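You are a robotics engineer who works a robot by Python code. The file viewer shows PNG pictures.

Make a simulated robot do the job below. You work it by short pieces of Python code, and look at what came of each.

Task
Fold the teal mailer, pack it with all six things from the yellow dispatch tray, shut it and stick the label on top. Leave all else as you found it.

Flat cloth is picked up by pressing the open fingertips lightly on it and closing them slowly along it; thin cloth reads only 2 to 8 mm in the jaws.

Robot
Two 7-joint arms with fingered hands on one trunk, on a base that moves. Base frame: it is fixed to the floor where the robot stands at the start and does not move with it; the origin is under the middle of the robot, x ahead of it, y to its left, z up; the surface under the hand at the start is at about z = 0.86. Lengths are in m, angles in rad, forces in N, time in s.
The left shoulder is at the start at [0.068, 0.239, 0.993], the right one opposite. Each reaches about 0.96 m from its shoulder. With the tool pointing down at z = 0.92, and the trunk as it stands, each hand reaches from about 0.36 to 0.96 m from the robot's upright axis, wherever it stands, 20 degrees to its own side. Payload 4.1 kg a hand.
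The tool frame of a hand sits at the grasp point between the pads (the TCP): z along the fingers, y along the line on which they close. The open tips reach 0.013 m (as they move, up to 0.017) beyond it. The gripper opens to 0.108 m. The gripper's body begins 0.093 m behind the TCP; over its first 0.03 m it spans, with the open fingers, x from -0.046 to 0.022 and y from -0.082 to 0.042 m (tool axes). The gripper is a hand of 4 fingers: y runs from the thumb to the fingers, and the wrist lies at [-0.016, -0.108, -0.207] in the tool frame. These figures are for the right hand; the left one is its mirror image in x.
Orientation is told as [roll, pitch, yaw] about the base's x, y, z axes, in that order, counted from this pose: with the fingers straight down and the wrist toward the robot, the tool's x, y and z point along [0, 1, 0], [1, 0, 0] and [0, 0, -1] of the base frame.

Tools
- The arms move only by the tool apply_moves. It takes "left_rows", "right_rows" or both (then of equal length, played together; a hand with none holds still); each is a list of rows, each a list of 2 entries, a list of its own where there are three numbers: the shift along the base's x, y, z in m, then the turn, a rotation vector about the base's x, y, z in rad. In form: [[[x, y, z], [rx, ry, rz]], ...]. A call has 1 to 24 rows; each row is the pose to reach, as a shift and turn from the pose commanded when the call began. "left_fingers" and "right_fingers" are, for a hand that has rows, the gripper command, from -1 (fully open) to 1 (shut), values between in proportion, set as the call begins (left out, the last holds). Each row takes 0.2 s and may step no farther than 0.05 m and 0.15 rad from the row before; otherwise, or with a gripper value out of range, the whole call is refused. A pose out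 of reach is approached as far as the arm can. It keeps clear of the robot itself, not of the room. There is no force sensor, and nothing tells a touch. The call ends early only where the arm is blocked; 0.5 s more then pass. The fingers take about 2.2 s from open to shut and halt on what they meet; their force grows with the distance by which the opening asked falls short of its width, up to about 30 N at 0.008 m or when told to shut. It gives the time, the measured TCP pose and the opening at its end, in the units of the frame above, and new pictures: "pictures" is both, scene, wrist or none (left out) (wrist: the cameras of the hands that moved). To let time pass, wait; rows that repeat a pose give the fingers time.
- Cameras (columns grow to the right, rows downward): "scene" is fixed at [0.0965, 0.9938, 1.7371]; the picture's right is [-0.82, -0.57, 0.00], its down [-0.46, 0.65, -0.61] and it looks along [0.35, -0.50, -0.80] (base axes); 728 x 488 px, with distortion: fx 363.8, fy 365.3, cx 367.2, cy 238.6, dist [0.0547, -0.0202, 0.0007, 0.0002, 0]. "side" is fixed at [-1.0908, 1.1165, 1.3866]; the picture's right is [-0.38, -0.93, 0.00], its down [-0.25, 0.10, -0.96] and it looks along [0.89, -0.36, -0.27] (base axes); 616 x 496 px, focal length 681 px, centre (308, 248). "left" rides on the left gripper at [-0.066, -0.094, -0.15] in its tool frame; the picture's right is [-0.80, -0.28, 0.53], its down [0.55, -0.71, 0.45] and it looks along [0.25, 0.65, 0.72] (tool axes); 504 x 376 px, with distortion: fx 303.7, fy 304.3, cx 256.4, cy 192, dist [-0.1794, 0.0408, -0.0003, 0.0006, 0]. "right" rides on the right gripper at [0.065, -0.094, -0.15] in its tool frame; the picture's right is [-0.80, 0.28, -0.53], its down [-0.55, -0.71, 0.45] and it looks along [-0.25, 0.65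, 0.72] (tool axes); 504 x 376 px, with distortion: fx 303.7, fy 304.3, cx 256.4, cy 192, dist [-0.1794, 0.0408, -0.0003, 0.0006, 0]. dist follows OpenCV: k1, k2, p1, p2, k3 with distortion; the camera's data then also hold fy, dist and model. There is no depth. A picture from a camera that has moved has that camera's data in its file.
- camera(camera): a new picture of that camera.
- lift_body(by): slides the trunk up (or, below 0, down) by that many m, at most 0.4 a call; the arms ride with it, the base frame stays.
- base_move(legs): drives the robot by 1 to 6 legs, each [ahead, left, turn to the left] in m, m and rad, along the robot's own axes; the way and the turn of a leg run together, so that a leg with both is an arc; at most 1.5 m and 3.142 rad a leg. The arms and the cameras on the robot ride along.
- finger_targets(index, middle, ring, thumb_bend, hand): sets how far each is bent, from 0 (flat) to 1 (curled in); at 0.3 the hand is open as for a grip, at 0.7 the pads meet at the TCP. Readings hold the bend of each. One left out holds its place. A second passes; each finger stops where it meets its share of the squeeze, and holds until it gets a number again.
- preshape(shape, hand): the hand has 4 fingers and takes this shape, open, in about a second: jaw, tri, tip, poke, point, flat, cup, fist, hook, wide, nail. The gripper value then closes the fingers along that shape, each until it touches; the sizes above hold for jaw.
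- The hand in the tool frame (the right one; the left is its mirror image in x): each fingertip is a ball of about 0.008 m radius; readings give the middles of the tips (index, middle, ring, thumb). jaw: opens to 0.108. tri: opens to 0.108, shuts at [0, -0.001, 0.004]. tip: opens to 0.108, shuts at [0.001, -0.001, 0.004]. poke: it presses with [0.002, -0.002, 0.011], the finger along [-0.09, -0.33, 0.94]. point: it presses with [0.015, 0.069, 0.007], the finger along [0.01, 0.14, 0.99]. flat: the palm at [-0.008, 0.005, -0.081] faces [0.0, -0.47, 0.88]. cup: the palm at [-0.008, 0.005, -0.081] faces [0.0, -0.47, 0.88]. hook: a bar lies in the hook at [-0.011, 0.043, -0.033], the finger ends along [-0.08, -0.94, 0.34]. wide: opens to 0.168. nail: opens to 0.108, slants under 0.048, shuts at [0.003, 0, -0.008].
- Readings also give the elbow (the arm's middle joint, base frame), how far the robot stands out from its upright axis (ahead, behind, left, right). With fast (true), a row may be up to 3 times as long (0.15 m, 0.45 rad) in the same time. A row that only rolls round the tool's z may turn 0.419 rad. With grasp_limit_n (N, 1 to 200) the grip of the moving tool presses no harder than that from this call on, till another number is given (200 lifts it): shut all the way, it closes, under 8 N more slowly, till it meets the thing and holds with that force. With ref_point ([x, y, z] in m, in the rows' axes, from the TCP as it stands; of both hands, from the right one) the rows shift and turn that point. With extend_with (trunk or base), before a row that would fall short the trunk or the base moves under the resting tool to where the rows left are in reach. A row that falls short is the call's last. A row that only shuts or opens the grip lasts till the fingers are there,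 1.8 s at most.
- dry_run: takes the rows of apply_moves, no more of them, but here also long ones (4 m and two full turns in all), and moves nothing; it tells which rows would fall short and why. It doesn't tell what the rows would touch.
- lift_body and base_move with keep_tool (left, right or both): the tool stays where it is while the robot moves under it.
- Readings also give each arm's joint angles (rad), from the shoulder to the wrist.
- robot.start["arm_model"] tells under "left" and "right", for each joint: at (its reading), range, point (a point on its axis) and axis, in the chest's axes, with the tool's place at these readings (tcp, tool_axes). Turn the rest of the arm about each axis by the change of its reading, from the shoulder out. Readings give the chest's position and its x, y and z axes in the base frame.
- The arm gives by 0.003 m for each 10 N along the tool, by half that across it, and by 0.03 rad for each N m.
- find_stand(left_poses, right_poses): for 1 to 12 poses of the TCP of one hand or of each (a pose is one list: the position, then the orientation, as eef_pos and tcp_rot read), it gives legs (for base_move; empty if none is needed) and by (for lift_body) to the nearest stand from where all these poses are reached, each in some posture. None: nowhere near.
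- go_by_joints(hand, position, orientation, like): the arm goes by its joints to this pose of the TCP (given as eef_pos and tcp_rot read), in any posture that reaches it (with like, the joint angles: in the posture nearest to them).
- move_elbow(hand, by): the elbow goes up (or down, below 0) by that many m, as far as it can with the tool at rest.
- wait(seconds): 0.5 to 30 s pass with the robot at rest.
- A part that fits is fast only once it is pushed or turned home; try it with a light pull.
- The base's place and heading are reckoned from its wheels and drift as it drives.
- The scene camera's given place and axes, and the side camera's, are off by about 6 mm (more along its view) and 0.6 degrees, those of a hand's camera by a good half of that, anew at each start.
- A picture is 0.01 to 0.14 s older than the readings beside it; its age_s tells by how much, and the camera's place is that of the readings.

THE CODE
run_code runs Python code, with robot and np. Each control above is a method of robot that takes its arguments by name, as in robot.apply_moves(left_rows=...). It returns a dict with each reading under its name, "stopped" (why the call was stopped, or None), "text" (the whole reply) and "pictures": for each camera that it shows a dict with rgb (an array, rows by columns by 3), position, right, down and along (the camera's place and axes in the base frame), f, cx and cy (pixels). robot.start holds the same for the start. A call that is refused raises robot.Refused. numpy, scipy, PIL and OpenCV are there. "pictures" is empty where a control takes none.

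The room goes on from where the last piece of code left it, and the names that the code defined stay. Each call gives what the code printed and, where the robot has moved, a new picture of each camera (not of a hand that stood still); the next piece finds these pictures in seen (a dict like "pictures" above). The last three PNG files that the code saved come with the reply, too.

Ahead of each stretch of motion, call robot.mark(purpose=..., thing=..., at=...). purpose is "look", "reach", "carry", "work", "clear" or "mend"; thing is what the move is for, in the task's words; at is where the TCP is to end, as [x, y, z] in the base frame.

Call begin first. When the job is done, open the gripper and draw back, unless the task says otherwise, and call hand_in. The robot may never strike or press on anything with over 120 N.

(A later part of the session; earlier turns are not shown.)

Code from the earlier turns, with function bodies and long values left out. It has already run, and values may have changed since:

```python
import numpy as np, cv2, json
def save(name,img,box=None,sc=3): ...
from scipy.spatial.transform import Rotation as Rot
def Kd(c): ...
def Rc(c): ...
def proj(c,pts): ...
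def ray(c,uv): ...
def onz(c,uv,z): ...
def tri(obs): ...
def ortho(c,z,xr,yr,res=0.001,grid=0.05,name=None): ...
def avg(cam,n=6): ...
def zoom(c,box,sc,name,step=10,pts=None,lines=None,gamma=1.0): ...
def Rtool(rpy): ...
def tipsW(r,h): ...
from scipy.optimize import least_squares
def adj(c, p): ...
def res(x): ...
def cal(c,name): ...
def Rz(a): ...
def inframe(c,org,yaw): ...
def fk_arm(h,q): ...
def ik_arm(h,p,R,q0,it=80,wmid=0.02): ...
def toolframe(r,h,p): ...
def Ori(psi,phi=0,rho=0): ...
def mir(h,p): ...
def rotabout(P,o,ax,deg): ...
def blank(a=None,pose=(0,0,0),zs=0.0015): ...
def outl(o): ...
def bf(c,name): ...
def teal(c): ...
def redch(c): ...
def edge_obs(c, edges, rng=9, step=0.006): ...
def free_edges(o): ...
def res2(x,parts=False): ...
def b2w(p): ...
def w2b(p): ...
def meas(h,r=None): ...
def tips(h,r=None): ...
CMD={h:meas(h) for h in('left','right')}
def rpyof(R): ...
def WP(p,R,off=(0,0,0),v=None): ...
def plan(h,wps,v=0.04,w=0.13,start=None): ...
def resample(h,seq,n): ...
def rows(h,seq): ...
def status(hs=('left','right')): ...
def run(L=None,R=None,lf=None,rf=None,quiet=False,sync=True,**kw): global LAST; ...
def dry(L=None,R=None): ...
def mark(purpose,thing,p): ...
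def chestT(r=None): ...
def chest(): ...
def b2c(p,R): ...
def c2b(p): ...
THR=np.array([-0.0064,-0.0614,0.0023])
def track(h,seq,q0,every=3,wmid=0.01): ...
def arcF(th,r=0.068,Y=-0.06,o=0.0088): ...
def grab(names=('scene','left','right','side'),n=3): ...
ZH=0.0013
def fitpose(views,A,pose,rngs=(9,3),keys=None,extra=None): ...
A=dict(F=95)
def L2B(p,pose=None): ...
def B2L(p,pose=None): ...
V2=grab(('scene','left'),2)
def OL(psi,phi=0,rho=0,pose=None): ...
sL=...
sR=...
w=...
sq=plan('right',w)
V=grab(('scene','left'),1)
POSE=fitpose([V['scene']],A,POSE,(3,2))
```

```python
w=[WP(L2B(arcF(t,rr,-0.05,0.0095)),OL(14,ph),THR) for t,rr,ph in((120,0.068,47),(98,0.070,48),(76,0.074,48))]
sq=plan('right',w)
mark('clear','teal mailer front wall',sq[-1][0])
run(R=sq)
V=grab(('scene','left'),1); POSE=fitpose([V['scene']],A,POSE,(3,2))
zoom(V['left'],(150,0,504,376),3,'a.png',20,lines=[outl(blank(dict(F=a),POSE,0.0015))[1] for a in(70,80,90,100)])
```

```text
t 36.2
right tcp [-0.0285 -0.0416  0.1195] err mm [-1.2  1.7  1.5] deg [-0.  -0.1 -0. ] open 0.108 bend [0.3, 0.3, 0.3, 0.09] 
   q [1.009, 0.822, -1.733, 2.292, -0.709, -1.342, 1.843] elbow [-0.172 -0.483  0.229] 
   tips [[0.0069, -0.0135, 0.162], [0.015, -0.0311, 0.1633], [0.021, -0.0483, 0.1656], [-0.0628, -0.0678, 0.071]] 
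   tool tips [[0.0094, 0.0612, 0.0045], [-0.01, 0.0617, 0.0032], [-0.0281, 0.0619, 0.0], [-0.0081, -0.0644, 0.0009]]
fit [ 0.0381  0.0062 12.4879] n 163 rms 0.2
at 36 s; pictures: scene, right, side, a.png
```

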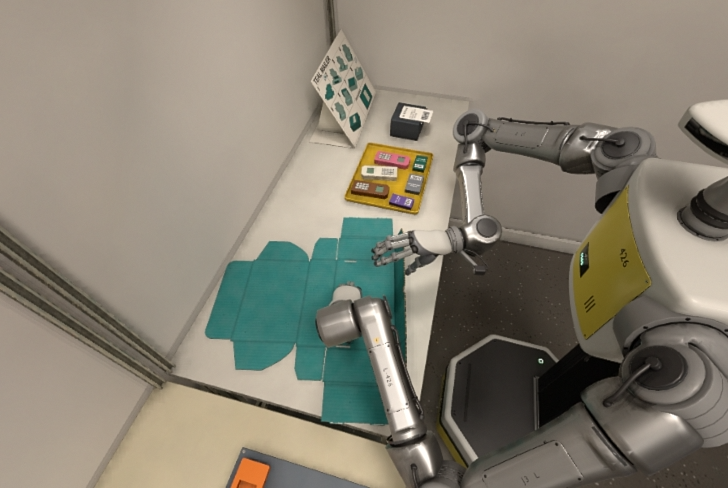

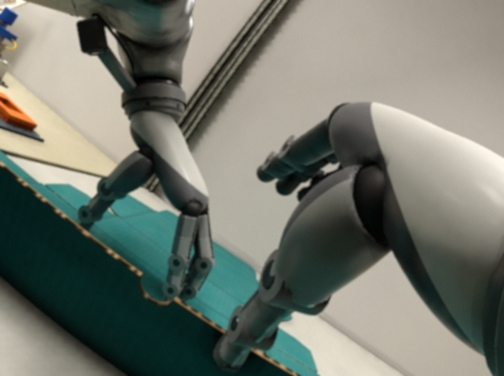

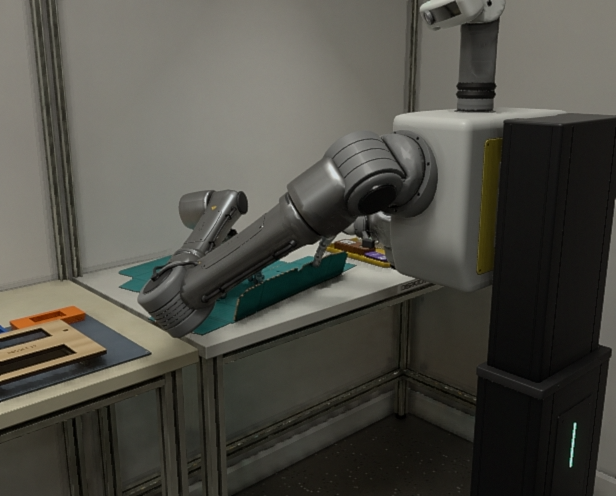

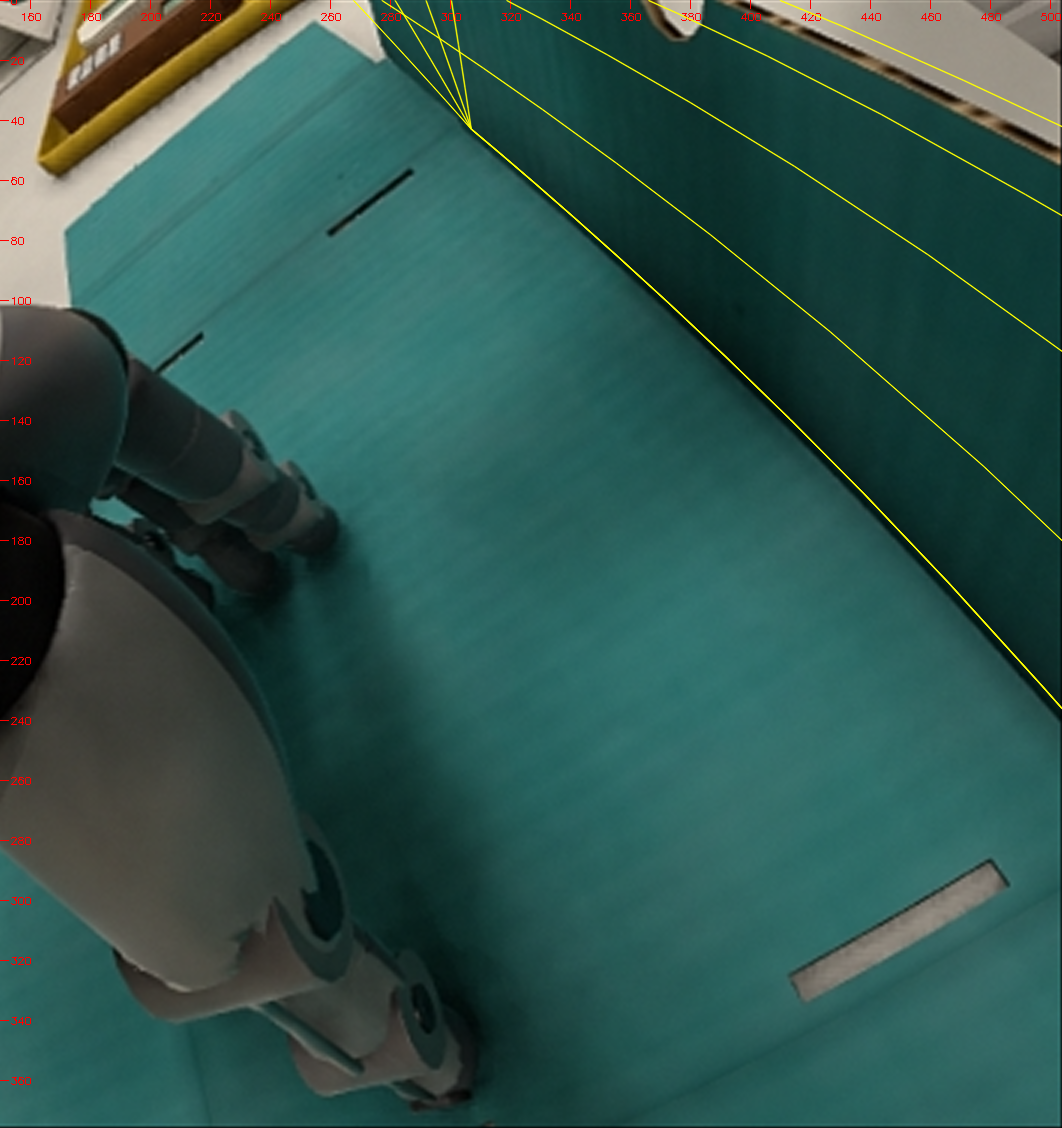

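```python
w=[WP(L2B(arcF(t,0.066,-0.052,0.0085)),OL(12,ph),THR) for t,ph in((92,49),(108,49),(122,48),(134,47),(144,46),(151,45))]
sq=plan('right',w)
mark('work','teal mailer front wall',sq[-1][0])
run(R=sq,quiet=True)
LAST=robot.wait(seconds=4.0)
V=grab(('left',),1)
zoom(V['left'],(150,0,504,376),2,'a.png',20,lines=[outl(blank(dict(F=a),POSE,0.0015))[1] for a in(140,150,160)])
w=[WP(L2B(arcF(t,rr,-0.052,0.0095)),OL(12,ph),THR) for t,rr,ph in((125,0.068,46),(100,0.071,46),(80,0.082,44))]+[WP(L2B((-0.125,-0.055,0.10)),OL(10,40),THR)]
sq=plan('right',w)
mark('clear','teal mailer front wall',sq[-1][0])
run(R=sq)
V=grab(('scene','left'),1); POSE=fitpose([V['scene']],A,POSE,(3,2))
zoom(V['left'],(150,0,504,376),3,'b.png',20,lines=[outl(blank(dict(F=a),POSE,0.0015))[1] for a in(70,80,90,100)])
```

```text
t 43.6
right tcp [-0.031  -0.0528  0.1414] err mm [ 1.4 -1.6  0.2] deg [ 0.1  0.2 -0.2] open 0.1072 bend [0.3, 0.3, 0.3, 0.3] 
   q [1.08, 0.827, -1.693, 2.423, -0.44, -1.47, 1.758] elbow [-0.159 -0.478  0.254] 
   tips [[0.0116, -0.0252, 0.1771], [0.0186, -0.0433, 0.1784], [0.0237, -0.0608, 0.181], [-0.0706, -0.076, 0.1003]] 
   tool tips [[0.0094, 0.0612, 0.0045], [-0.01, 0.0617, 0.0032], [-0.0281, 0.0619, 0.0], [-0.0065, -0.0612, 0.0024]]
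fit [ 0.0414  0.0077 13.6517] n 158 rms 0.18
at 44 s; pictures: scene, right, side, a.png, b.png
```

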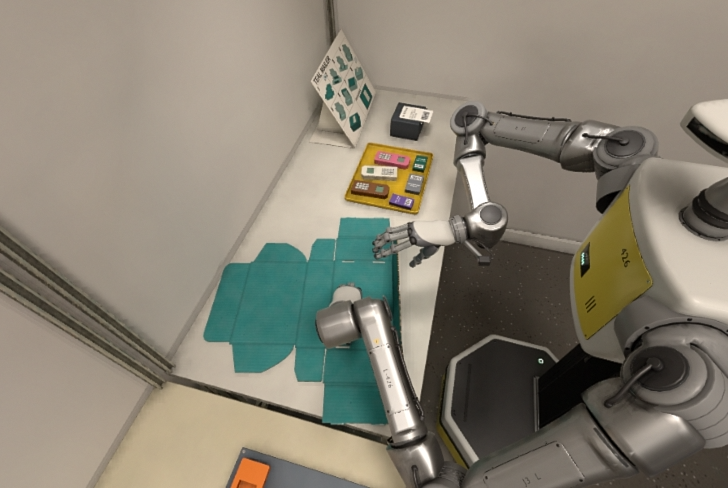

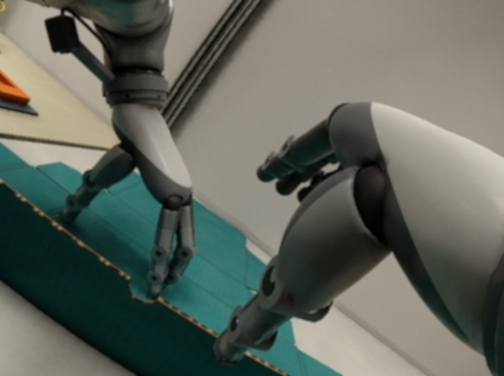

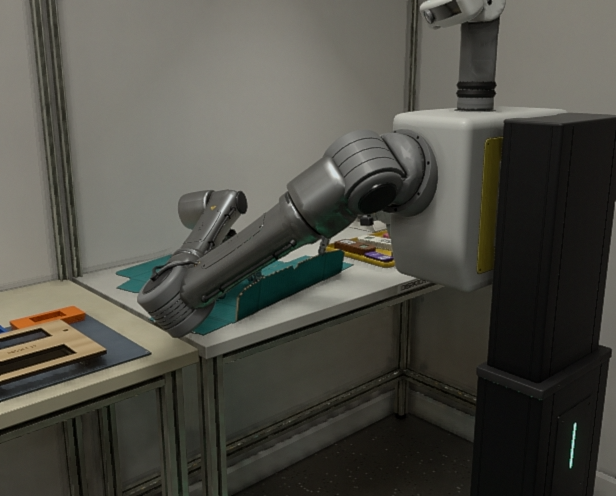

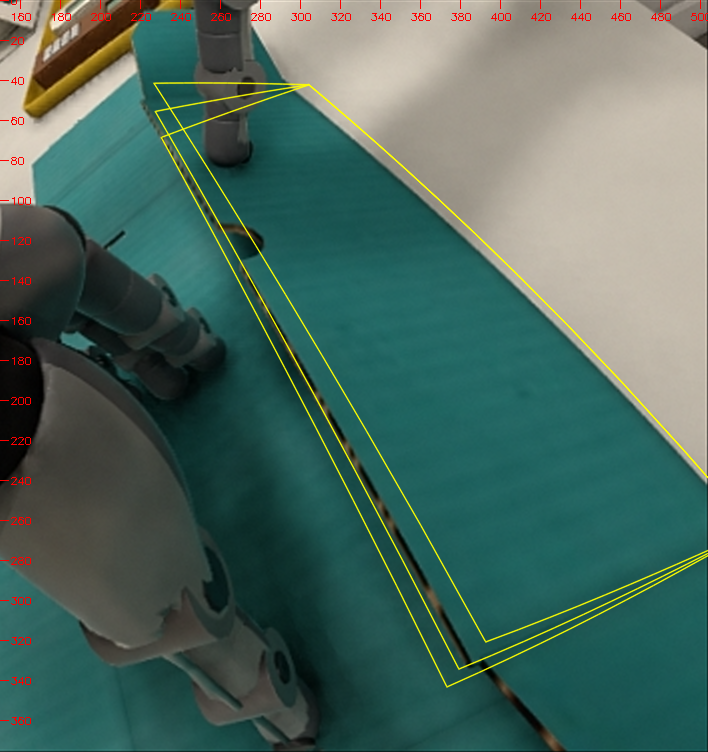

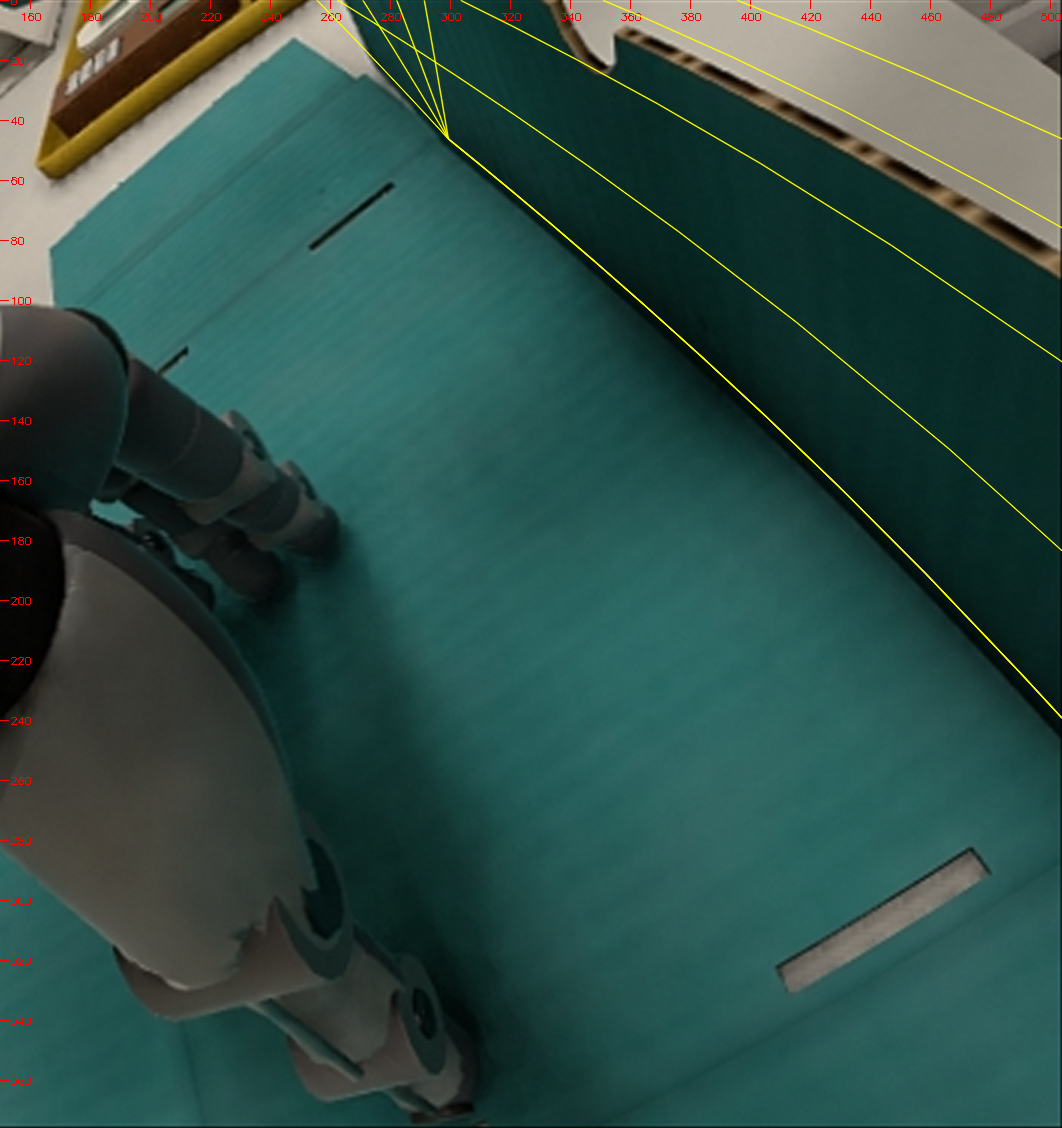

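```python
A=dict(F=84)
P1=np.array([-0.035,0.0,12.0])
def wallF(r,Y,th): t=np.radians(th); return np.array([-0.0842-r*np.cos(t),Y,ZH+r*np.sin(t)])
sL=plan('left',[WP(L2B((0.027,0.06,0.035)),OL(-90,0),v=0.02),WP(L2B((0.08,0.2,0.07)),OL(-90,0)),WP(L2B((0.135,0.37,0.05),P1),OL(-90,-3,0,P1))])
sR=plan('right',[WP(L2B((-0.092,-0.035,0.115)),OL(4,24)),WP(L2B(wallF(0.052,-0.03,84)),OL(0,6),v=0.02)])
print(len(sL),len(sR)); dry(sL,sR)
mark('reach','teal mailer front wall',sR[-1][0])
run(sL,sR,rf=0.1)
LAST=robot.preshape(shape='flat',hand='left'); status(['left'])
V=grab(('scene','right'),1); POSE=fitpose([V['scene']],A,POSE,(3,2))
print(B2L(tips('right')))
```

```text
11 7
every row is in reach
left fingertips at the last pose, as now bent (base frame): [[0.25, 0.924, 0.904], [0.267, 0.934, 0.903], [0.282, 0.943, 0.908], [0.199, 1.036, 0.912]]
right fingertips at the last pose, as now bent (base frame): [[0.366, 0.597, 0.916], [0.377, 0.582, 0.916], [0.387, 0.566, 0.92], [0.273, 0.516, 0.905]]
t 46.9
left tcp [0.0194 0.3896 0.0502] err mm [-0.7 -0.4  0.2] deg [ 0.  -0.1  0.1] open 0.104 bend [0.3, 0.3, 0.3, 0.33] 
   q [0.445, 1.124, -0.25, 1.742, 1.695, -1.464, -0.92] elbow [-0.325  0.538  0.222] 
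   tips [[0.0237, 0.328, 0.0432], [0.0424, 0.3312, 0.0425], [0.0601, 0.3351, 0.047], [0.0132, 0.4508, 0.0509]] 
   tool tips [[-0.0087, 0.0614, 0.0038], [0.0102, 0.0622, 0.0045], [0.0283, 0.0619, 0.0], [0.0068, -0.0611, 0.0025]]
right tcp [-0.0381 -0.0413  0.0521] err mm [ 0.5  1.2 -0.9] deg [-0.1 -0.1 -0.1] open 0.0487 bend [0.52, 0.52, 0.52, 0.52] 
   q [1.161, 0.698, -1.567, 2.344, 0.337, -1.546, 1.738] elbow [-0.124 -0.425  0.264] 
   tips [[-0.0086, -0.0263, 0.0513], [-0.0043, -0.0436, 0.052], [0.0004, -0.0602, 0.0551], [-0.0678, -0.0519, 0.0457]] 
   tool tips [[0.0077, 0.0319, 0.0042], [-0.0101, 0.0321, 0.0035], [-0.0274, 0.0331, 0.0005], [-0.0033, -0.0318, 0.003]]
left tcp [0.0195 0.3895 0.0501] err mm [-0.7 -0.5  0.1] deg [ 0.  -0.1  0.1] open 0.0001 bend [0.01, 0.01, 0.04, 0.74] 
   q [0.445, 1.124, -0.25, 1.74, 1.695, -1.464, -0.92] elbow [-0.325  0.538  0.222] 
   tips [[0.0281, 0.2846, 0.0703], [0.0541, 0.28, 0.063], [0.075, 0.2975, 0.0652], [0.018, 0.3362, 0.0742]] 
   tool tips [[-0.0135, 0.1031, -0.0256], [0.0109, 0.1135, -0.0188], [0.035, 0.1006, -0.0203], [-0.0126, 0.0504, -0.0268]]
fit [ 0.0415  0.0078 13.6437] n 169 rms 0.2
[[-0.0568 -0.0214  0.0513]
 [-0.0567 -0.0392  0.052 ]
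 [-0.056  -0.0565  0.0551]
 [-0.1203 -0.0323  0.0457]]
at 48 s; pictures: scene, right, left, side
```

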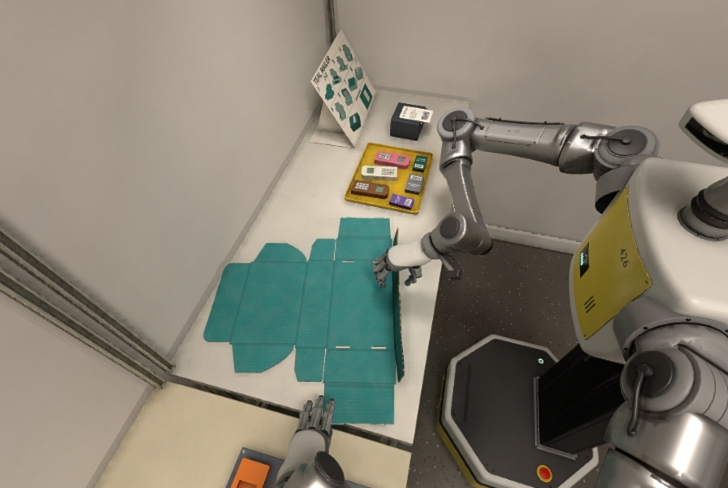

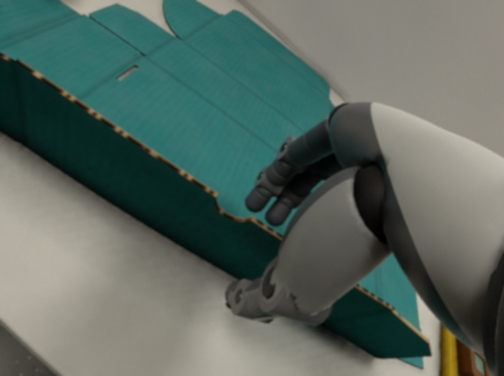

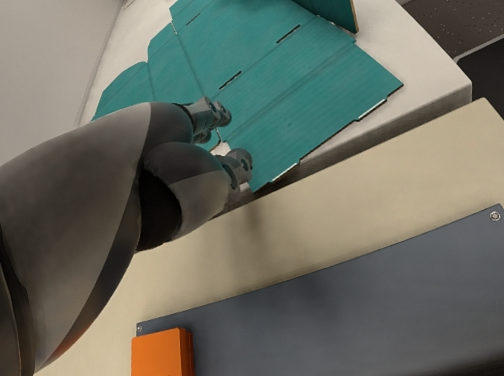

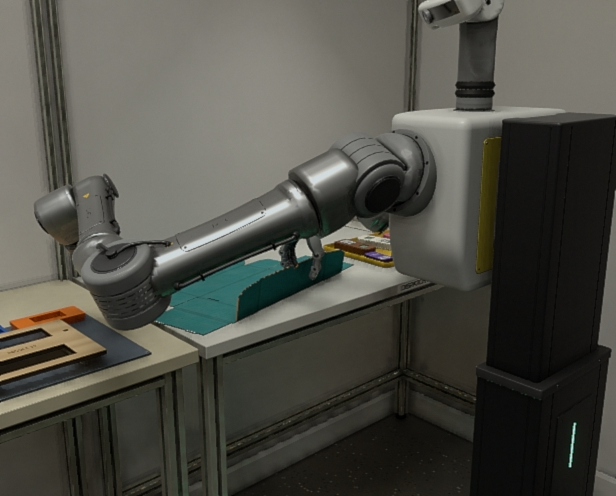

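```python
mark('reach','teal mailer front wall',CMD['right'][0])
run(R=[CMD['right']],rf=1.0,grasp_limit_n=18)
sR=plan('right',[WP(L2B((-0.084,-0.03,0.075),P1),OL(0,0,0,P1),v=0.025),WP(L2B((-0.066,-0.03,0.14),P1),OL(0,-13,0,P1),v=0.035),WP(L2B((-0.039,-0.03,0.212),P1),OL(0,-25,0,P1),v=0.035)])
mark('work','teal mailer',sR[-1][0])
run(R=sR)
V=grab(('scene','left','side'),2)
```

```text
t 50.3
right tcp [-0.0381 -0.0413  0.052 ] err mm [ 0.5  1.2 -1. ] deg [-0.1 -0.1 -0.1] open 0.0023 bend [0.71, 0.71, 0.71, 0.68] 
   q [1.161, 0.7, -1.567, 2.344, 0.337, -1.546, 1.737] elbow [-0.124 -0.425  0.264] 
   tips [[-0.0355, -0.0318, 0.0497], [-0.0305, -0.0491, 0.0479], [-0.0282, -0.0669, 0.0518], [-0.0489, -0.0424, 0.0472]] 
   tool tips [[0.0087, 0.0045, 0.0028], [-0.0093, 0.0051, 0.0047], [-0.0272, 0.0036, 0.0006], [0.0015, -0.0112, 0.0036]]
t 52.8
right tcp [-0.0677 -0.0343  0.2134] err mm [-0.8  3.1  1.4] deg [ 0.1 -0.1  0.2] open 0.0 bend [0.71, 0.71, 0.72, 0.69] 
   q [1.443, 0.696, -1.063, 2.22, 1.468, -1.716, 1.569] elbow [-0.094 -0.391  0.386] 
   tips [[-0.067, -0.0257, 0.2089], [-0.0641, -0.0444, 0.2089], [-0.0602, -0.0611, 0.2129], [-0.0777, -0.0354, 0.2151]] 
   tool tips [[0.0083, 0.0042, 0.003], [-0.0106, 0.0032, 0.0035], [-0.0278, 0.0017, -0.0003], [0.0011, -0.0098, 0.0027]]
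at 53 s; pictures: scene, right, left, side
```

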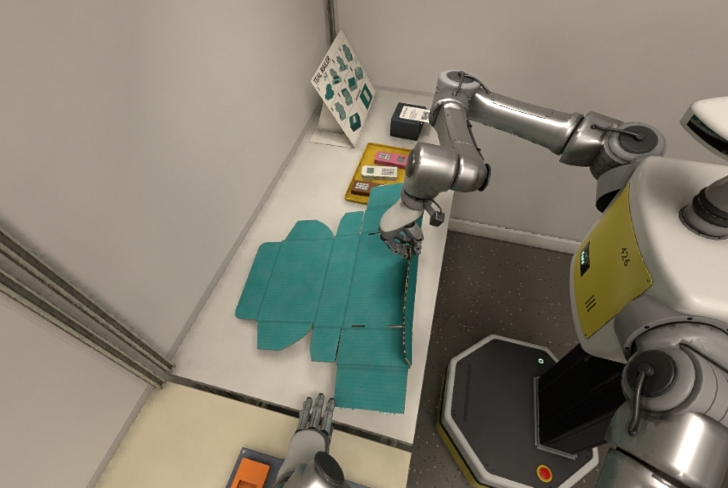

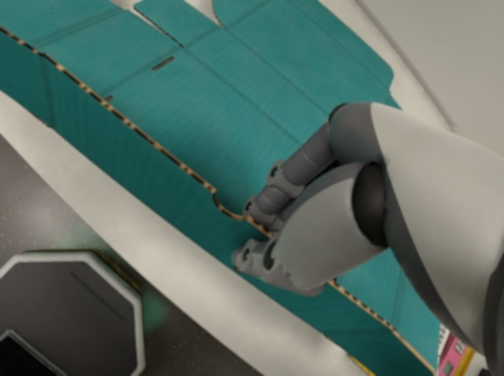

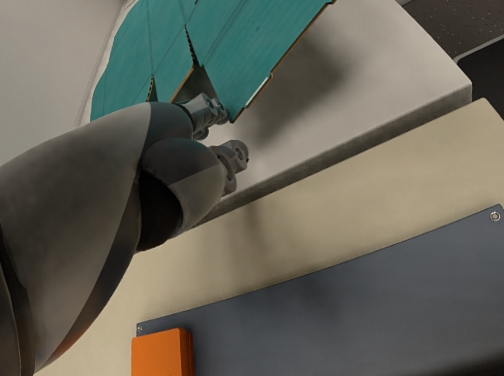

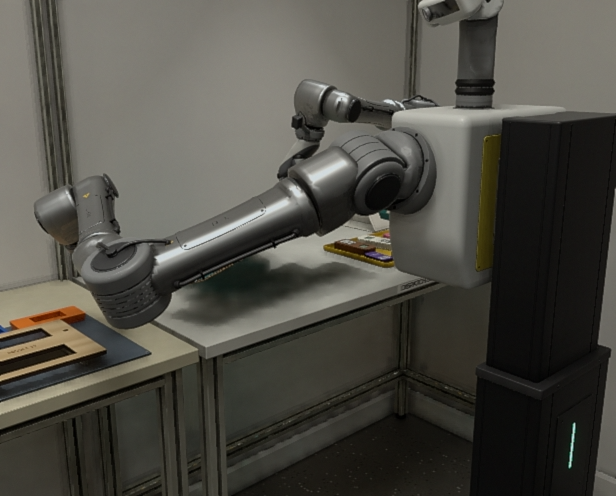

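```python
zoom(V['scene'],(225,170,445,440),4.5,'a.png',10)
zoom(V['left'],(60,0,400,210),4,'b.png',20)
```

```text
at 53 s; pictures: a.png, b.png
```

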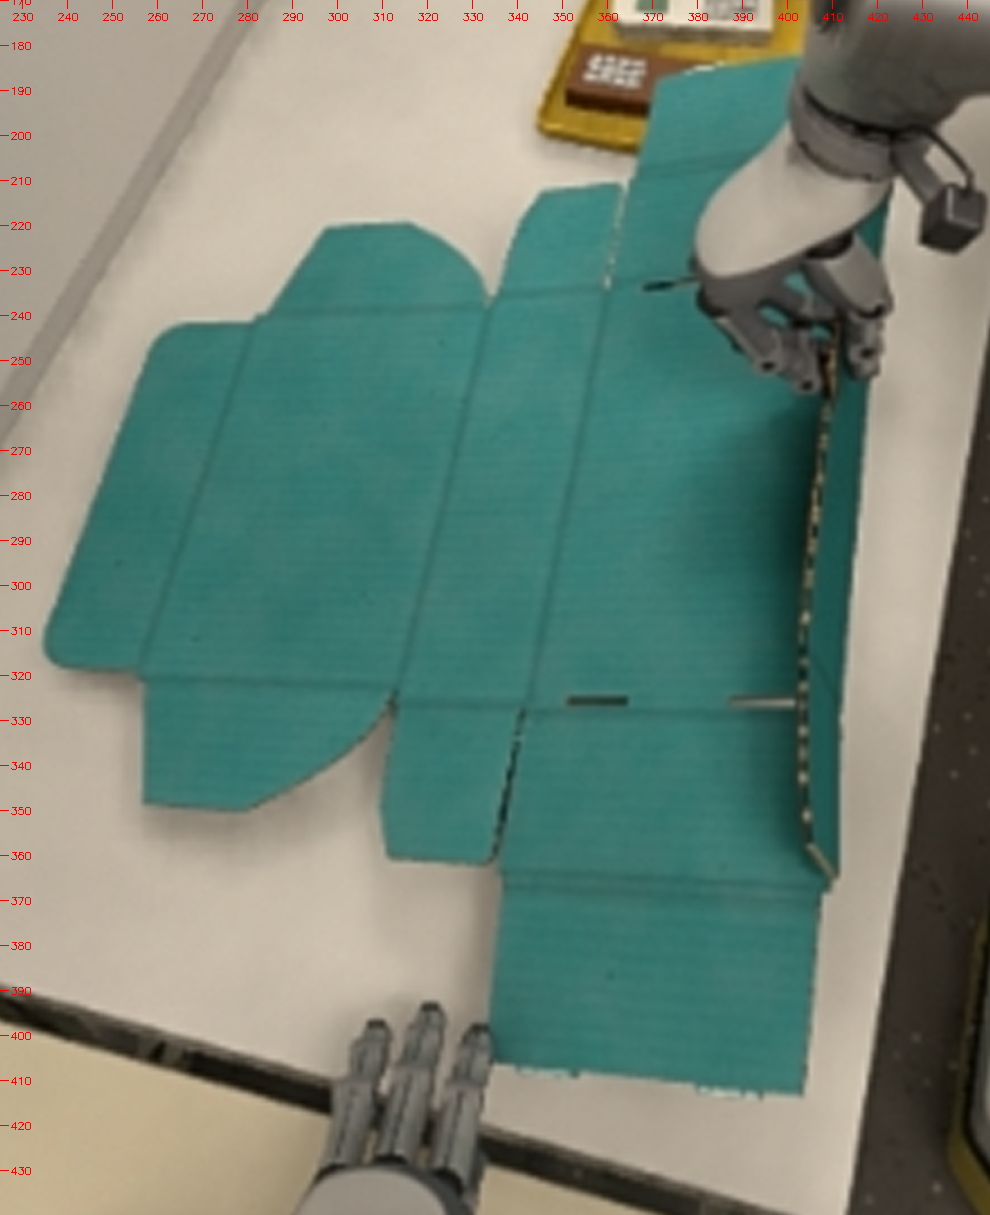

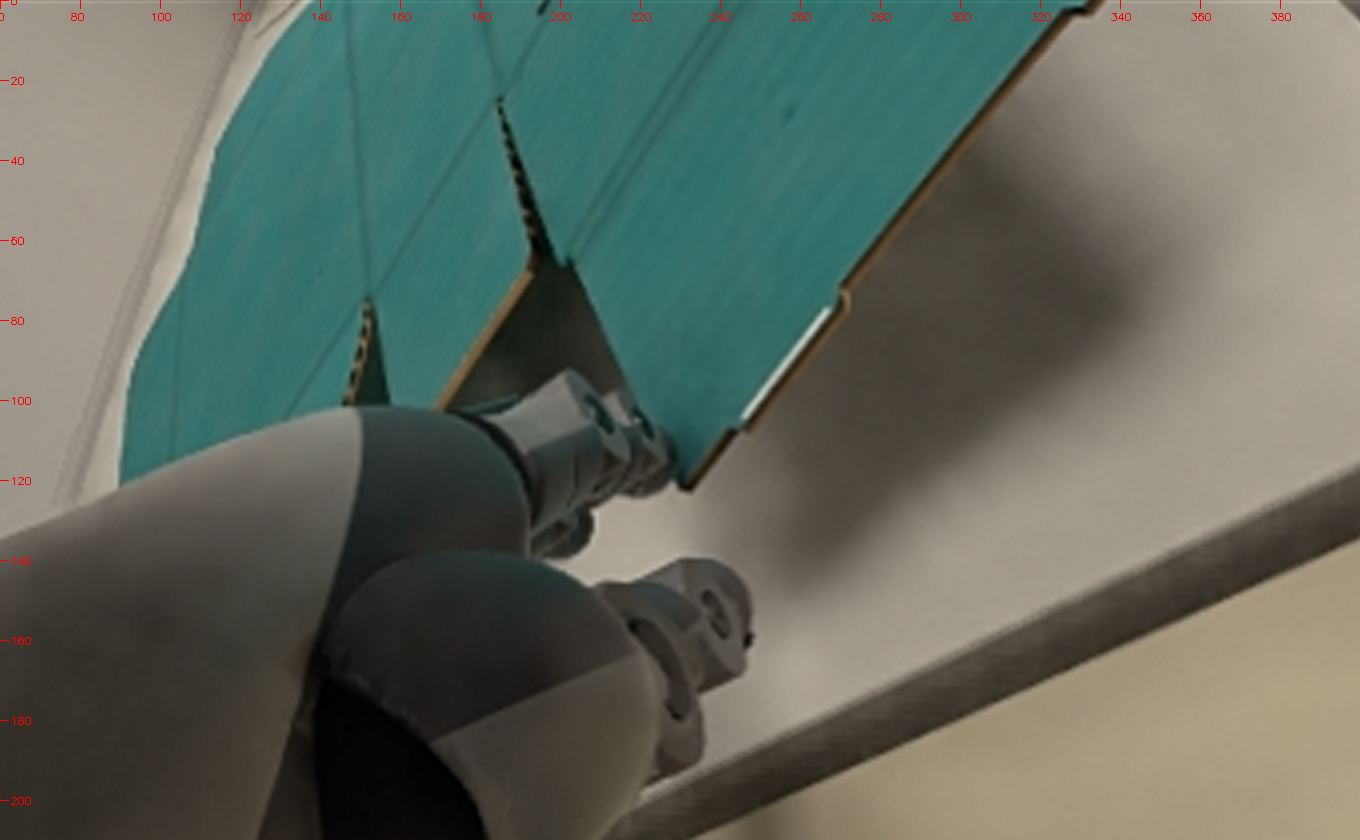

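```python
def model(A,p6,zs=0.0015):
    o=blank(A,(0,0,0),zs); R=Rot.from_euler('xyz',[p6[4],p6[5],p6[2]],degrees=True).as_matrix()
    return {k:v@R.T+[p6[0],p6[1],p6[3]] for k,v in o.items()}
def fitpts(obs,A,p6,freeA,freeP,prior=None,extra=None):
    # obs: (cam,panel,vertex index or weights,uv); p6=(x,y,yaw,z,roll,pitch)
    def unpack(x):
        a=dict(A); p=np.array(p6,float)
        for i,k in enumerate(freeA): a[k]=x[i]
        for i,k in enumerate(freeP): p[k]=x[len(freeA)+i]
        return a,p
    def f(x):
        a,p=unpack(x); o=model(a,p); r=[]
        for c,k,i,uv in obs:
            q=o[k].mean(0) if i=='c' else o[k][i]
            r+=list(proj(c,q)-uv)
        r+=[(a[k]-A.get(k,0))/(prior or {}).get(k,60) for k in freeA]
        if extra: r+=list(extra(o))
        return np.array(r)
    x0=[A.get(k,0) for k in freeA]+[p6[k] for k in freeP]
    s=least_squares(f,x0,loss='soft_l1',x_scale=[1]*len(freeA)+[0.002 if k in(0,1,3) else 1 for k in freeP])
    a,p=unpack(s.x); print({k:round(v,1) for k,v in a.items()},p.round(4),'res',s.fun[:2*len(obs)].round(1)); return a,p
def zz(o,sc): return lambda u,v: (o[0]+u/sc,o[1]+v/sc)
s_=zz((225,170),4.5); l_=zz((60,0),4); sc_,lf_=V['scene'],V['left']
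obs=[(sc_,'wL',5,s_(143,803)),(sc_,'wL',4,s_(247,811)),(sc_,'wR',5,s_(327,229)),(sc_,'wR',4,s_(412,222)),(sc_,'eBL',3,s_(388,858)),(sc_,'eBR',3,s_(542,190)),
(sc_,'iL',2,s_(488,1062)),(sc_,'iL',1,s_(804,1096)),(sc_,'iR',2,s_(656,79)),(sc_,'slotL1','c',s_(597,701)),(sc_,'slotL-1','c',s_(765,702)),(sc_,'tuck',7,s_(140,672)),(sc_,'tuck',0,s_(255,322)),(sc_,'tuck',5,s_(50,661)),(sc_,'tuck',2,s_(163,329)),
(lf_,'iL',2,l_(686,487)),(lf_,'base',2,l_(500,97)),(lf_,'B',2,l_(370,297)),(lf_,'eBL',2,l_(530,268)),(lf_,'sL',2,l_(554,262))]
Al,pl=fitpts(obs,dict(F=84,B=10,lid=10,tuck=5),(0.0,0,12,0.11,0,30),['B','lid','tuck','sL','sR','eBL'],[0,1,2,3,4,5],dict(sL=5,sR=5,eBL=3),lambda o:[o['tuck'][3][2]/0.002,o['tuck'][4][2]/0.002])
o=model(Al,pl)
for k in('B','eBL','wL','iL','F'): print(k,B2L(o[k],P1).round(3).tolist())
print(B2L(tips('left'),P1))
```

```text
{'F': 84, 'B': np.float64(2.2), 'lid': np.float64(2.9), 'tuck': np.float64(-1.6), 'sL': np.float64(-5.1), 'sR': np.float64(0.0), 'eBL': np.float64(-1.1)} [-0.011  -0.0074  4.1497  0.127  -5.323  21.0598] res [ 0.3  0.1 -0.9 -0.3 -0.3 -0.1 -0.8  0.4  0.5  0.   0.   0.4 -0.7 -0.5  0.3 -0.1  0.3 -0.2  0.1 -0.  -0.4  0.2  0.1 -0.3  0.2  0.2 -0.5 -0.5  0.7  1.5 -0.4  0.   0.1 -1.  -0.4  1.4 -0.1 -0.1  2.8
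 -0.1]
B [[0.087, -0.151, 0.109], [0.16, -0.161, 0.084], [0.187, 0.096, 0.062], [0.114, 0.105, 0.087]]
eBL [[0.117, 0.105, 0.086], [0.124, 0.179, 0.078], [0.128, 0.183, 0.076], [0.177, 0.176, 0.059], [0.186, 0.15, 0.058], [0.185, 0.096, 0.062]]
wL [[0.189, 0.087, 0.062], [0.193, 0.102, 0.059], [0.204, 0.117, 0.055], [0.227, 0.132, 0.048], [0.262, 0.147, 0.036], [0.32, 0.139, 0.019], [0.335, 0.068, 0.019]]
iL [[-0.033, 0.213, 0.132], [-0.025, 0.287, 0.118], [0.119, 0.267, 0.062], [0.117, 0.192, 0.073]]
F [[-0.069, -0.13, 0.17], [-0.048, -0.125, 0.244], [-0.021, 0.131, 0.222], [-0.042, 0.127, 0.147]]
[[0.1219 0.2639 0.0717]
 [0.1452 0.2534 0.0648]
 [0.1692 0.2641 0.0711]
 [0.1205 0.3141 0.0775]]
at 53 s; pictures: none, as the robot has not moved
```

```python
IFL=np.array([-0.0135,0.1031,-0.0256])
sL=plan('left',[WP(L2B((0.150,0.255,0.045),P1),OL(-90,9,0,P1),IFL,0.025),WP(L2B((0.152,0.20,0.029),P1),OL(-90,18,0,P1),IFL,0.03),WP(L2B((0.152,0.09,0.029),P1),OL(-90,18,0,P1),IFL,0.03)])
dry(sL)
mark('reach','teal mailer back wall',sL[-1][0])
run(L=sL)
sR=plan('right',[WP(L2B((-0.072,-0.03,0.12),P1),OL(0,-6,0,P1),v=0.03),WP(L2B((-0.091,-0.03,0.066),P1),OL(0,7,0,P1),v=0.025),WP(L2B((-0.093,-0.03,0.055),P1),OL(0,10,0,P1),v=0.012)])
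mark('carry','teal mailer',sR[-1][0])
run(R=sR)
V=grab(('scene','left','right'),2)
zoom(V['scene'],(225,170,445,440),4.5,'a.png',10)
```

```text
every row is in reach
left fingertips at the last pose, as now bent (base frame): [[0.39, 0.752, 0.892], [0.417, 0.755, 0.889], [0.431, 0.777, 0.891], [0.363, 0.793, 0.879]]
t 54.9
left tcp [ 0.0862  0.2083 -0.026 ] err mm [-3.2 -2.3  1.2] deg [ 0.2  0.3 -0.1] open 0.1037 bend [0.0, 0.0, 0.0, 0.7] 
   q [0.501, 0.749, -0.325, 1.581, 1.653, -1.248, -0.995] elbow [-0.273  0.441  0.129] 
   tips [[0.0933, 0.1166, 0.0314], [0.1185, 0.1094, 0.0285], [0.1396, 0.1262, 0.0305], [0.0818, 0.1643, 0.0191]] 
   tool tips [[-0.0123, 0.1043, -0.0269], [0.0109, 0.1152, -0.0205], [0.035, 0.1043, -0.0262], [-0.0136, 0.0539, -0.0301]]
t 57.1
right tcp [-0.1212 -0.0481  0.0583] err mm [-1.5  0.6  3.3] deg [-0.3  0.1 -0.1] open 0.0004 bend [0.71, 0.71, 0.72, 0.68] 
   q [0.7, 0.489, -1.365, 2.491, -0.054, -1.927, 1.401] elbow [-0.214 -0.396  0.101] 
   tips [[-0.1175, -0.0377, 0.0559], [-0.1168, -0.0571, 0.0552], [-0.1149, -0.0747, 0.0573], [-0.1302, -0.0489, 0.0542]] 
   tool tips [[0.0094, 0.0053, 0.0033], [-0.0097, 0.0019, 0.0035], [-0.0274, 0.0005, 0.0012], [0.0011, -0.0096, 0.0025]]
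at 57 s; pictures: scene, right, left, side, a.png
```

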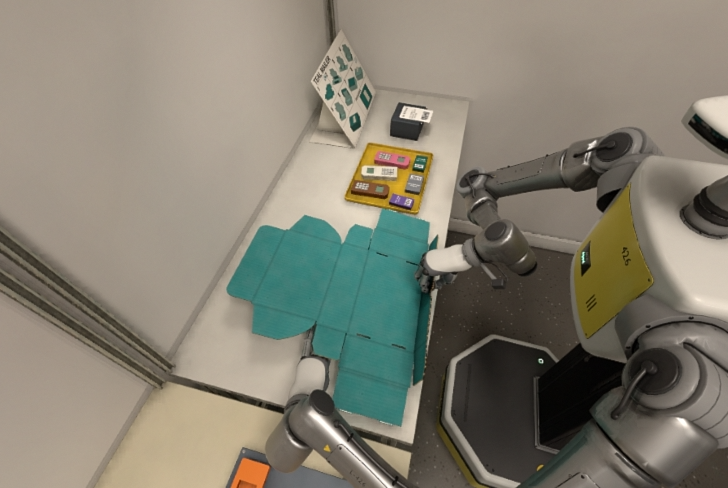

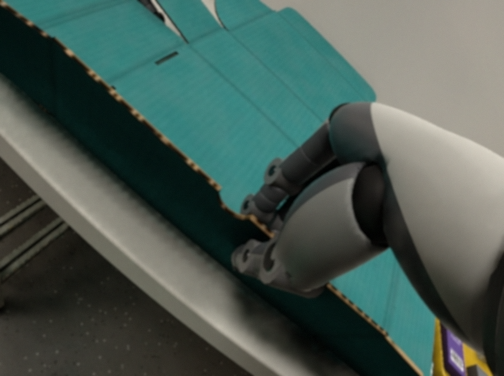

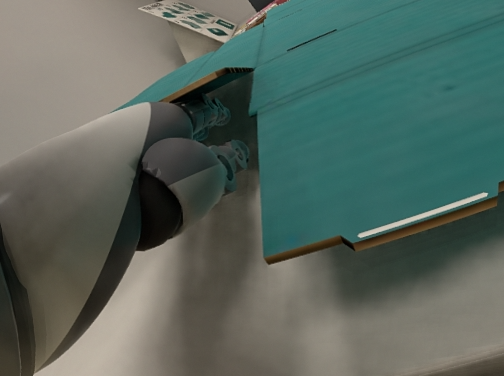

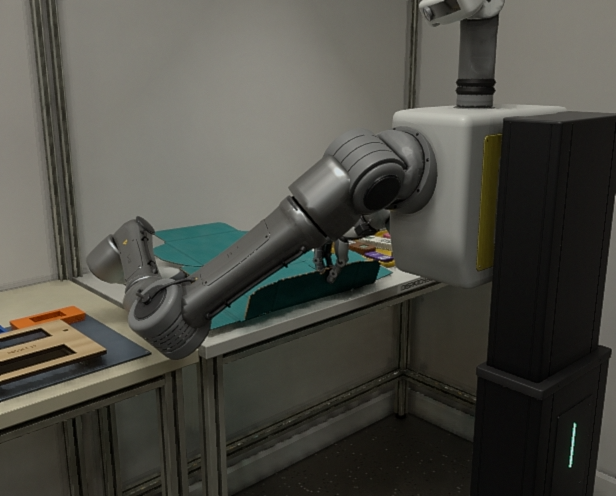

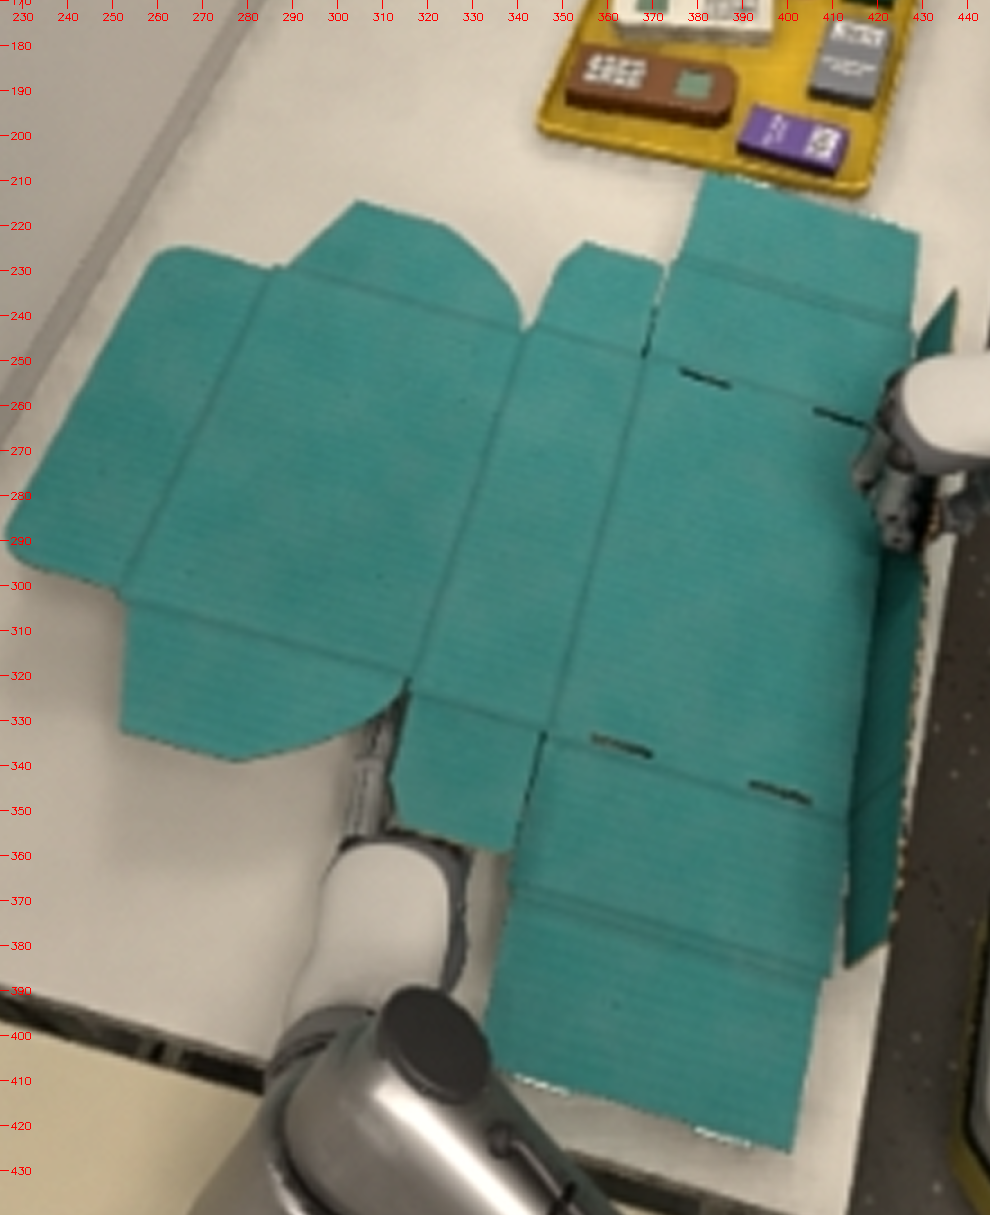

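```python
sc_,lf_=V['scene'],V['left']
obs=[(sc_,'wL',5,s_(120,731)),(sc_,'wL',4,s_(236,763)),(sc_,'wR',5,s_(358,200)),(sc_,'wR',4,s_(446,225)),(sc_,'eBR',3,s_(585,241)),(sc_,'iR',1,s_(921,234)),(sc_,'iR',2,s_(706,173)),
(sc_,'iL',1,s_(792,1154)),(sc_,'slotL1','c',s_(622,746)),(sc_,'slotL-1','c',s_(781,793)),(sc_,'slotR1','c',s_(705,379)),(sc_,'tuck',7,s_(119,594)),(sc_,'tuck',0,s_(272,267)),(sc_,'tuck',5,s_(9,548)),(sc_,'tuck',2,s_(172,247)),(sc_,'eFL',2,s_(846,968)),(sc_,'eFR',3,s_(956,289)),
(lf_,'iL',2,(264,259)),(lf_,'sL',2,(250,116)),(lf_,'eBL',3,(229,67)),(lf_,'slotL1','c',(311,40))]
Al,pl=fitpts(obs,dict(F=84),(-0.035,0,5,0.03,0,-10),['F','B','lid','tuck','sL','sR','eBL'],[0,1,2,3,4,5],dict(sL=5,sR=5,eBL=10))
o=model(Al,pl)
for k in('base','B','eBL','iL','iR','F','tuck'): print(k,o[k].round(3).tolist())
zoom(V['left'],(0,0,504,376),2.5,'a.png',20,lines=outl(o))
```

```text
{'F': np.float64(77.1), 'B': np.float64(16.8), 'lid': np.float64(-21.5), 'tuck': np.float64(8.6), 'sL': np.float64(-2.0), 'sR': np.float64(4.3), 'eBL': np.float64(21.9)} [-0.0283 -0.0094  2.5773  0.0248  3.1295 -8.7695] res [   0.1   -0.2    0.1   -1.4    0.1    0.1    0.6   -1.3    0.7   -1.7   -0.2   -0.4   -0.8    0.4    0.1   -0.3   -1.     0.7   -0.5   -0.    -0.5    0.9    1.    -0.2    0.9    1.3   -0.6   -0.1
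   -0.7    0.2   -2.1   -0.5    0.3   -0.4    0.    -0.1    0.9    0.1 -119.3    0.2    1.1    0.1]
base [[-0.105, -0.145, 0.006], [-0.119, 0.119, 0.021], [0.048, 0.126, 0.046], [0.062, -0.138, 0.032]]
B [[0.061, -0.135, 0.032], [0.132, -0.133, 0.066], [0.118, 0.125, 0.08], [0.048, 0.123, 0.046]]
eBL [[0.051, 0.123, 0.048], [0.035, 0.19, 0.076], [0.037, 0.194, 0.08], [0.085, 0.196, 0.102], [0.101, 0.174, 0.098], [0.116, 0.125, 0.079]]
iL [[-0.12, 0.203, 0.023], [-0.12, 0.279, 0.025], [0.034, 0.286, 0.048], [0.04, 0.211, 0.047]]
iR [[-0.098, -0.23, 0.009], [-0.092, -0.305, 0.011], [0.062, -0.298, 0.034], [0.062, -0.222, 0.033]]
F [[-0.105, -0.142, 0.006], [-0.133, -0.148, 0.079], [-0.147, 0.11, 0.093], [-0.118, 0.116, 0.02]]
tuck [[0.294, -0.112, 0.078], [0.347, -0.11, 0.09], [0.359, -0.104, 0.093], [0.364, -0.091, 0.095], [0.353, 0.105, 0.106], [0.348, 0.118, 0.105], [0.335, 0.123, 0.103], [0.282, 0.121, 0.091]]
at 57 s; pictures: a.png
```

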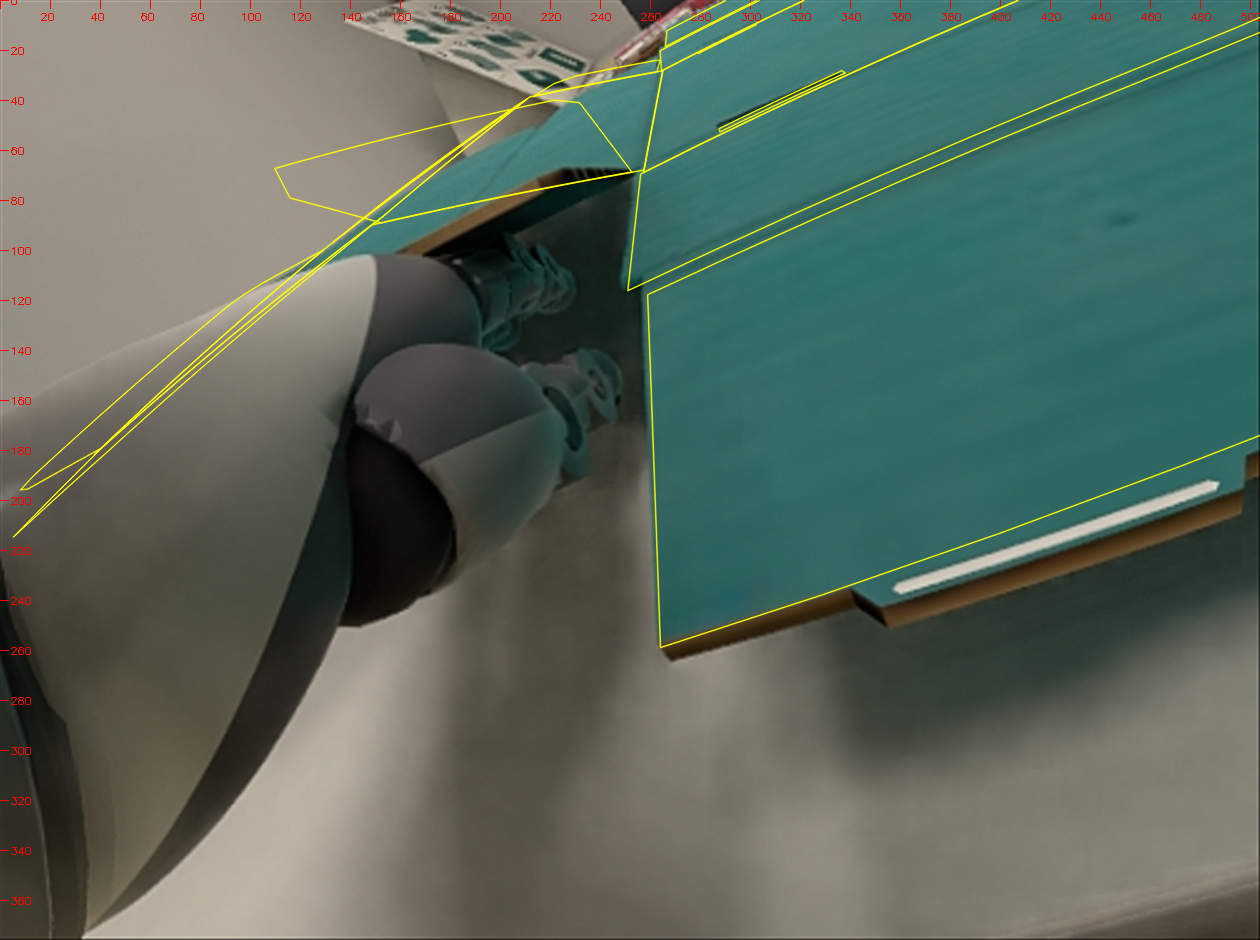

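```python
obs=[(c,k,(2 if (c is lf_ and k=='eBL') else i),uv) for c,k,i,uv in obs]
Al,pl=fitpts(obs,dict(F=84),(-0.035,0,5,0.03,0,-10),['F','B','lid','tuck','sL','sR','eBL'],[0,1,2,3,4,5],dict(sL=5,sR=5,eBL=10))
sR=plan('right',[WP((-0.118,-0.045,0.030),Ori(8,4),v=0.007),WP((-0.117,-0.042,0.024),Ori(7,2),v=0.0015),WP((-0.117,-0.042,0.007),Ori(7,2),v=0.006)])
print(len(sR)); dry(R=sR)
mark('reach','teal mailer base',sR[-1][0])
run(R=sR,rf=-1.0)
V=grab(('scene','left','right'),2)
zoom(V['scene'],(225,170,445,440),4.5,'a.png',10)
```

```text
{'F': np.float64(76.3), 'B': np.float64(19.0), 'lid': np.float64(-23.2), 'tuck': np.float64(8.3), 'sL': np.float64(-1.7), 'sR': np.float64(4.6), 'eBL': np.float64(13.5)} [-0.0282 -0.0085  2.7321  0.0253  3.1356 -8.4002] res [ 0.1  0.   0.3 -1.2  0.  -0.1  0.5 -1.5  0.6 -1.7 -0.3 -0.6 -1.1  0.5  0.5 -0.1 -1.   1.1 -0.5  0.2 -0.7  1.1  0.9 -0.1  0.8  1.1 -0.8  0.  -1.   0.1 -1.8 -0.3  0.3 -0.5 -0.1  0.   1.  -0.2 -1.2
  0.1  1.4 -0. ]
12
every row is in reach
right fingertips at the last pose, as now bent (base frame): [[0.247, 0.539, 0.864], [0.253, 0.521, 0.864], [0.258, 0.505, 0.866], [0.237, 0.525, 0.864]]
t 60.0
right tcp [-0.1171 -0.0401  0.0168] err mm [-0.1  1.9  9.8] deg [ 0.2 -2.5 -0.4] open 0.1039 bend [0.31, 0.28, 0.3, 0.31] 
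   q [0.66, 0.443, -1.342, 2.377, 0.003, -1.925, 1.454] elbow [-0.225 -0.381  0.082] 
   tips [[-0.0576, -0.0239, 0.0176], [-0.0505, -0.044, 0.02], [-0.0526, -0.0603, 0.0215], [-0.1759, -0.0543, 0.0098]] 
   tool tips [[0.0093, 0.0608, 0.0039], [-0.0115, 0.0658, 0.0019], [-0.0275, 0.0619, 0.0001], [-0.0074, -0.0604, 0.0023]]
at 60 s; pictures: scene, right, side, a.png
```

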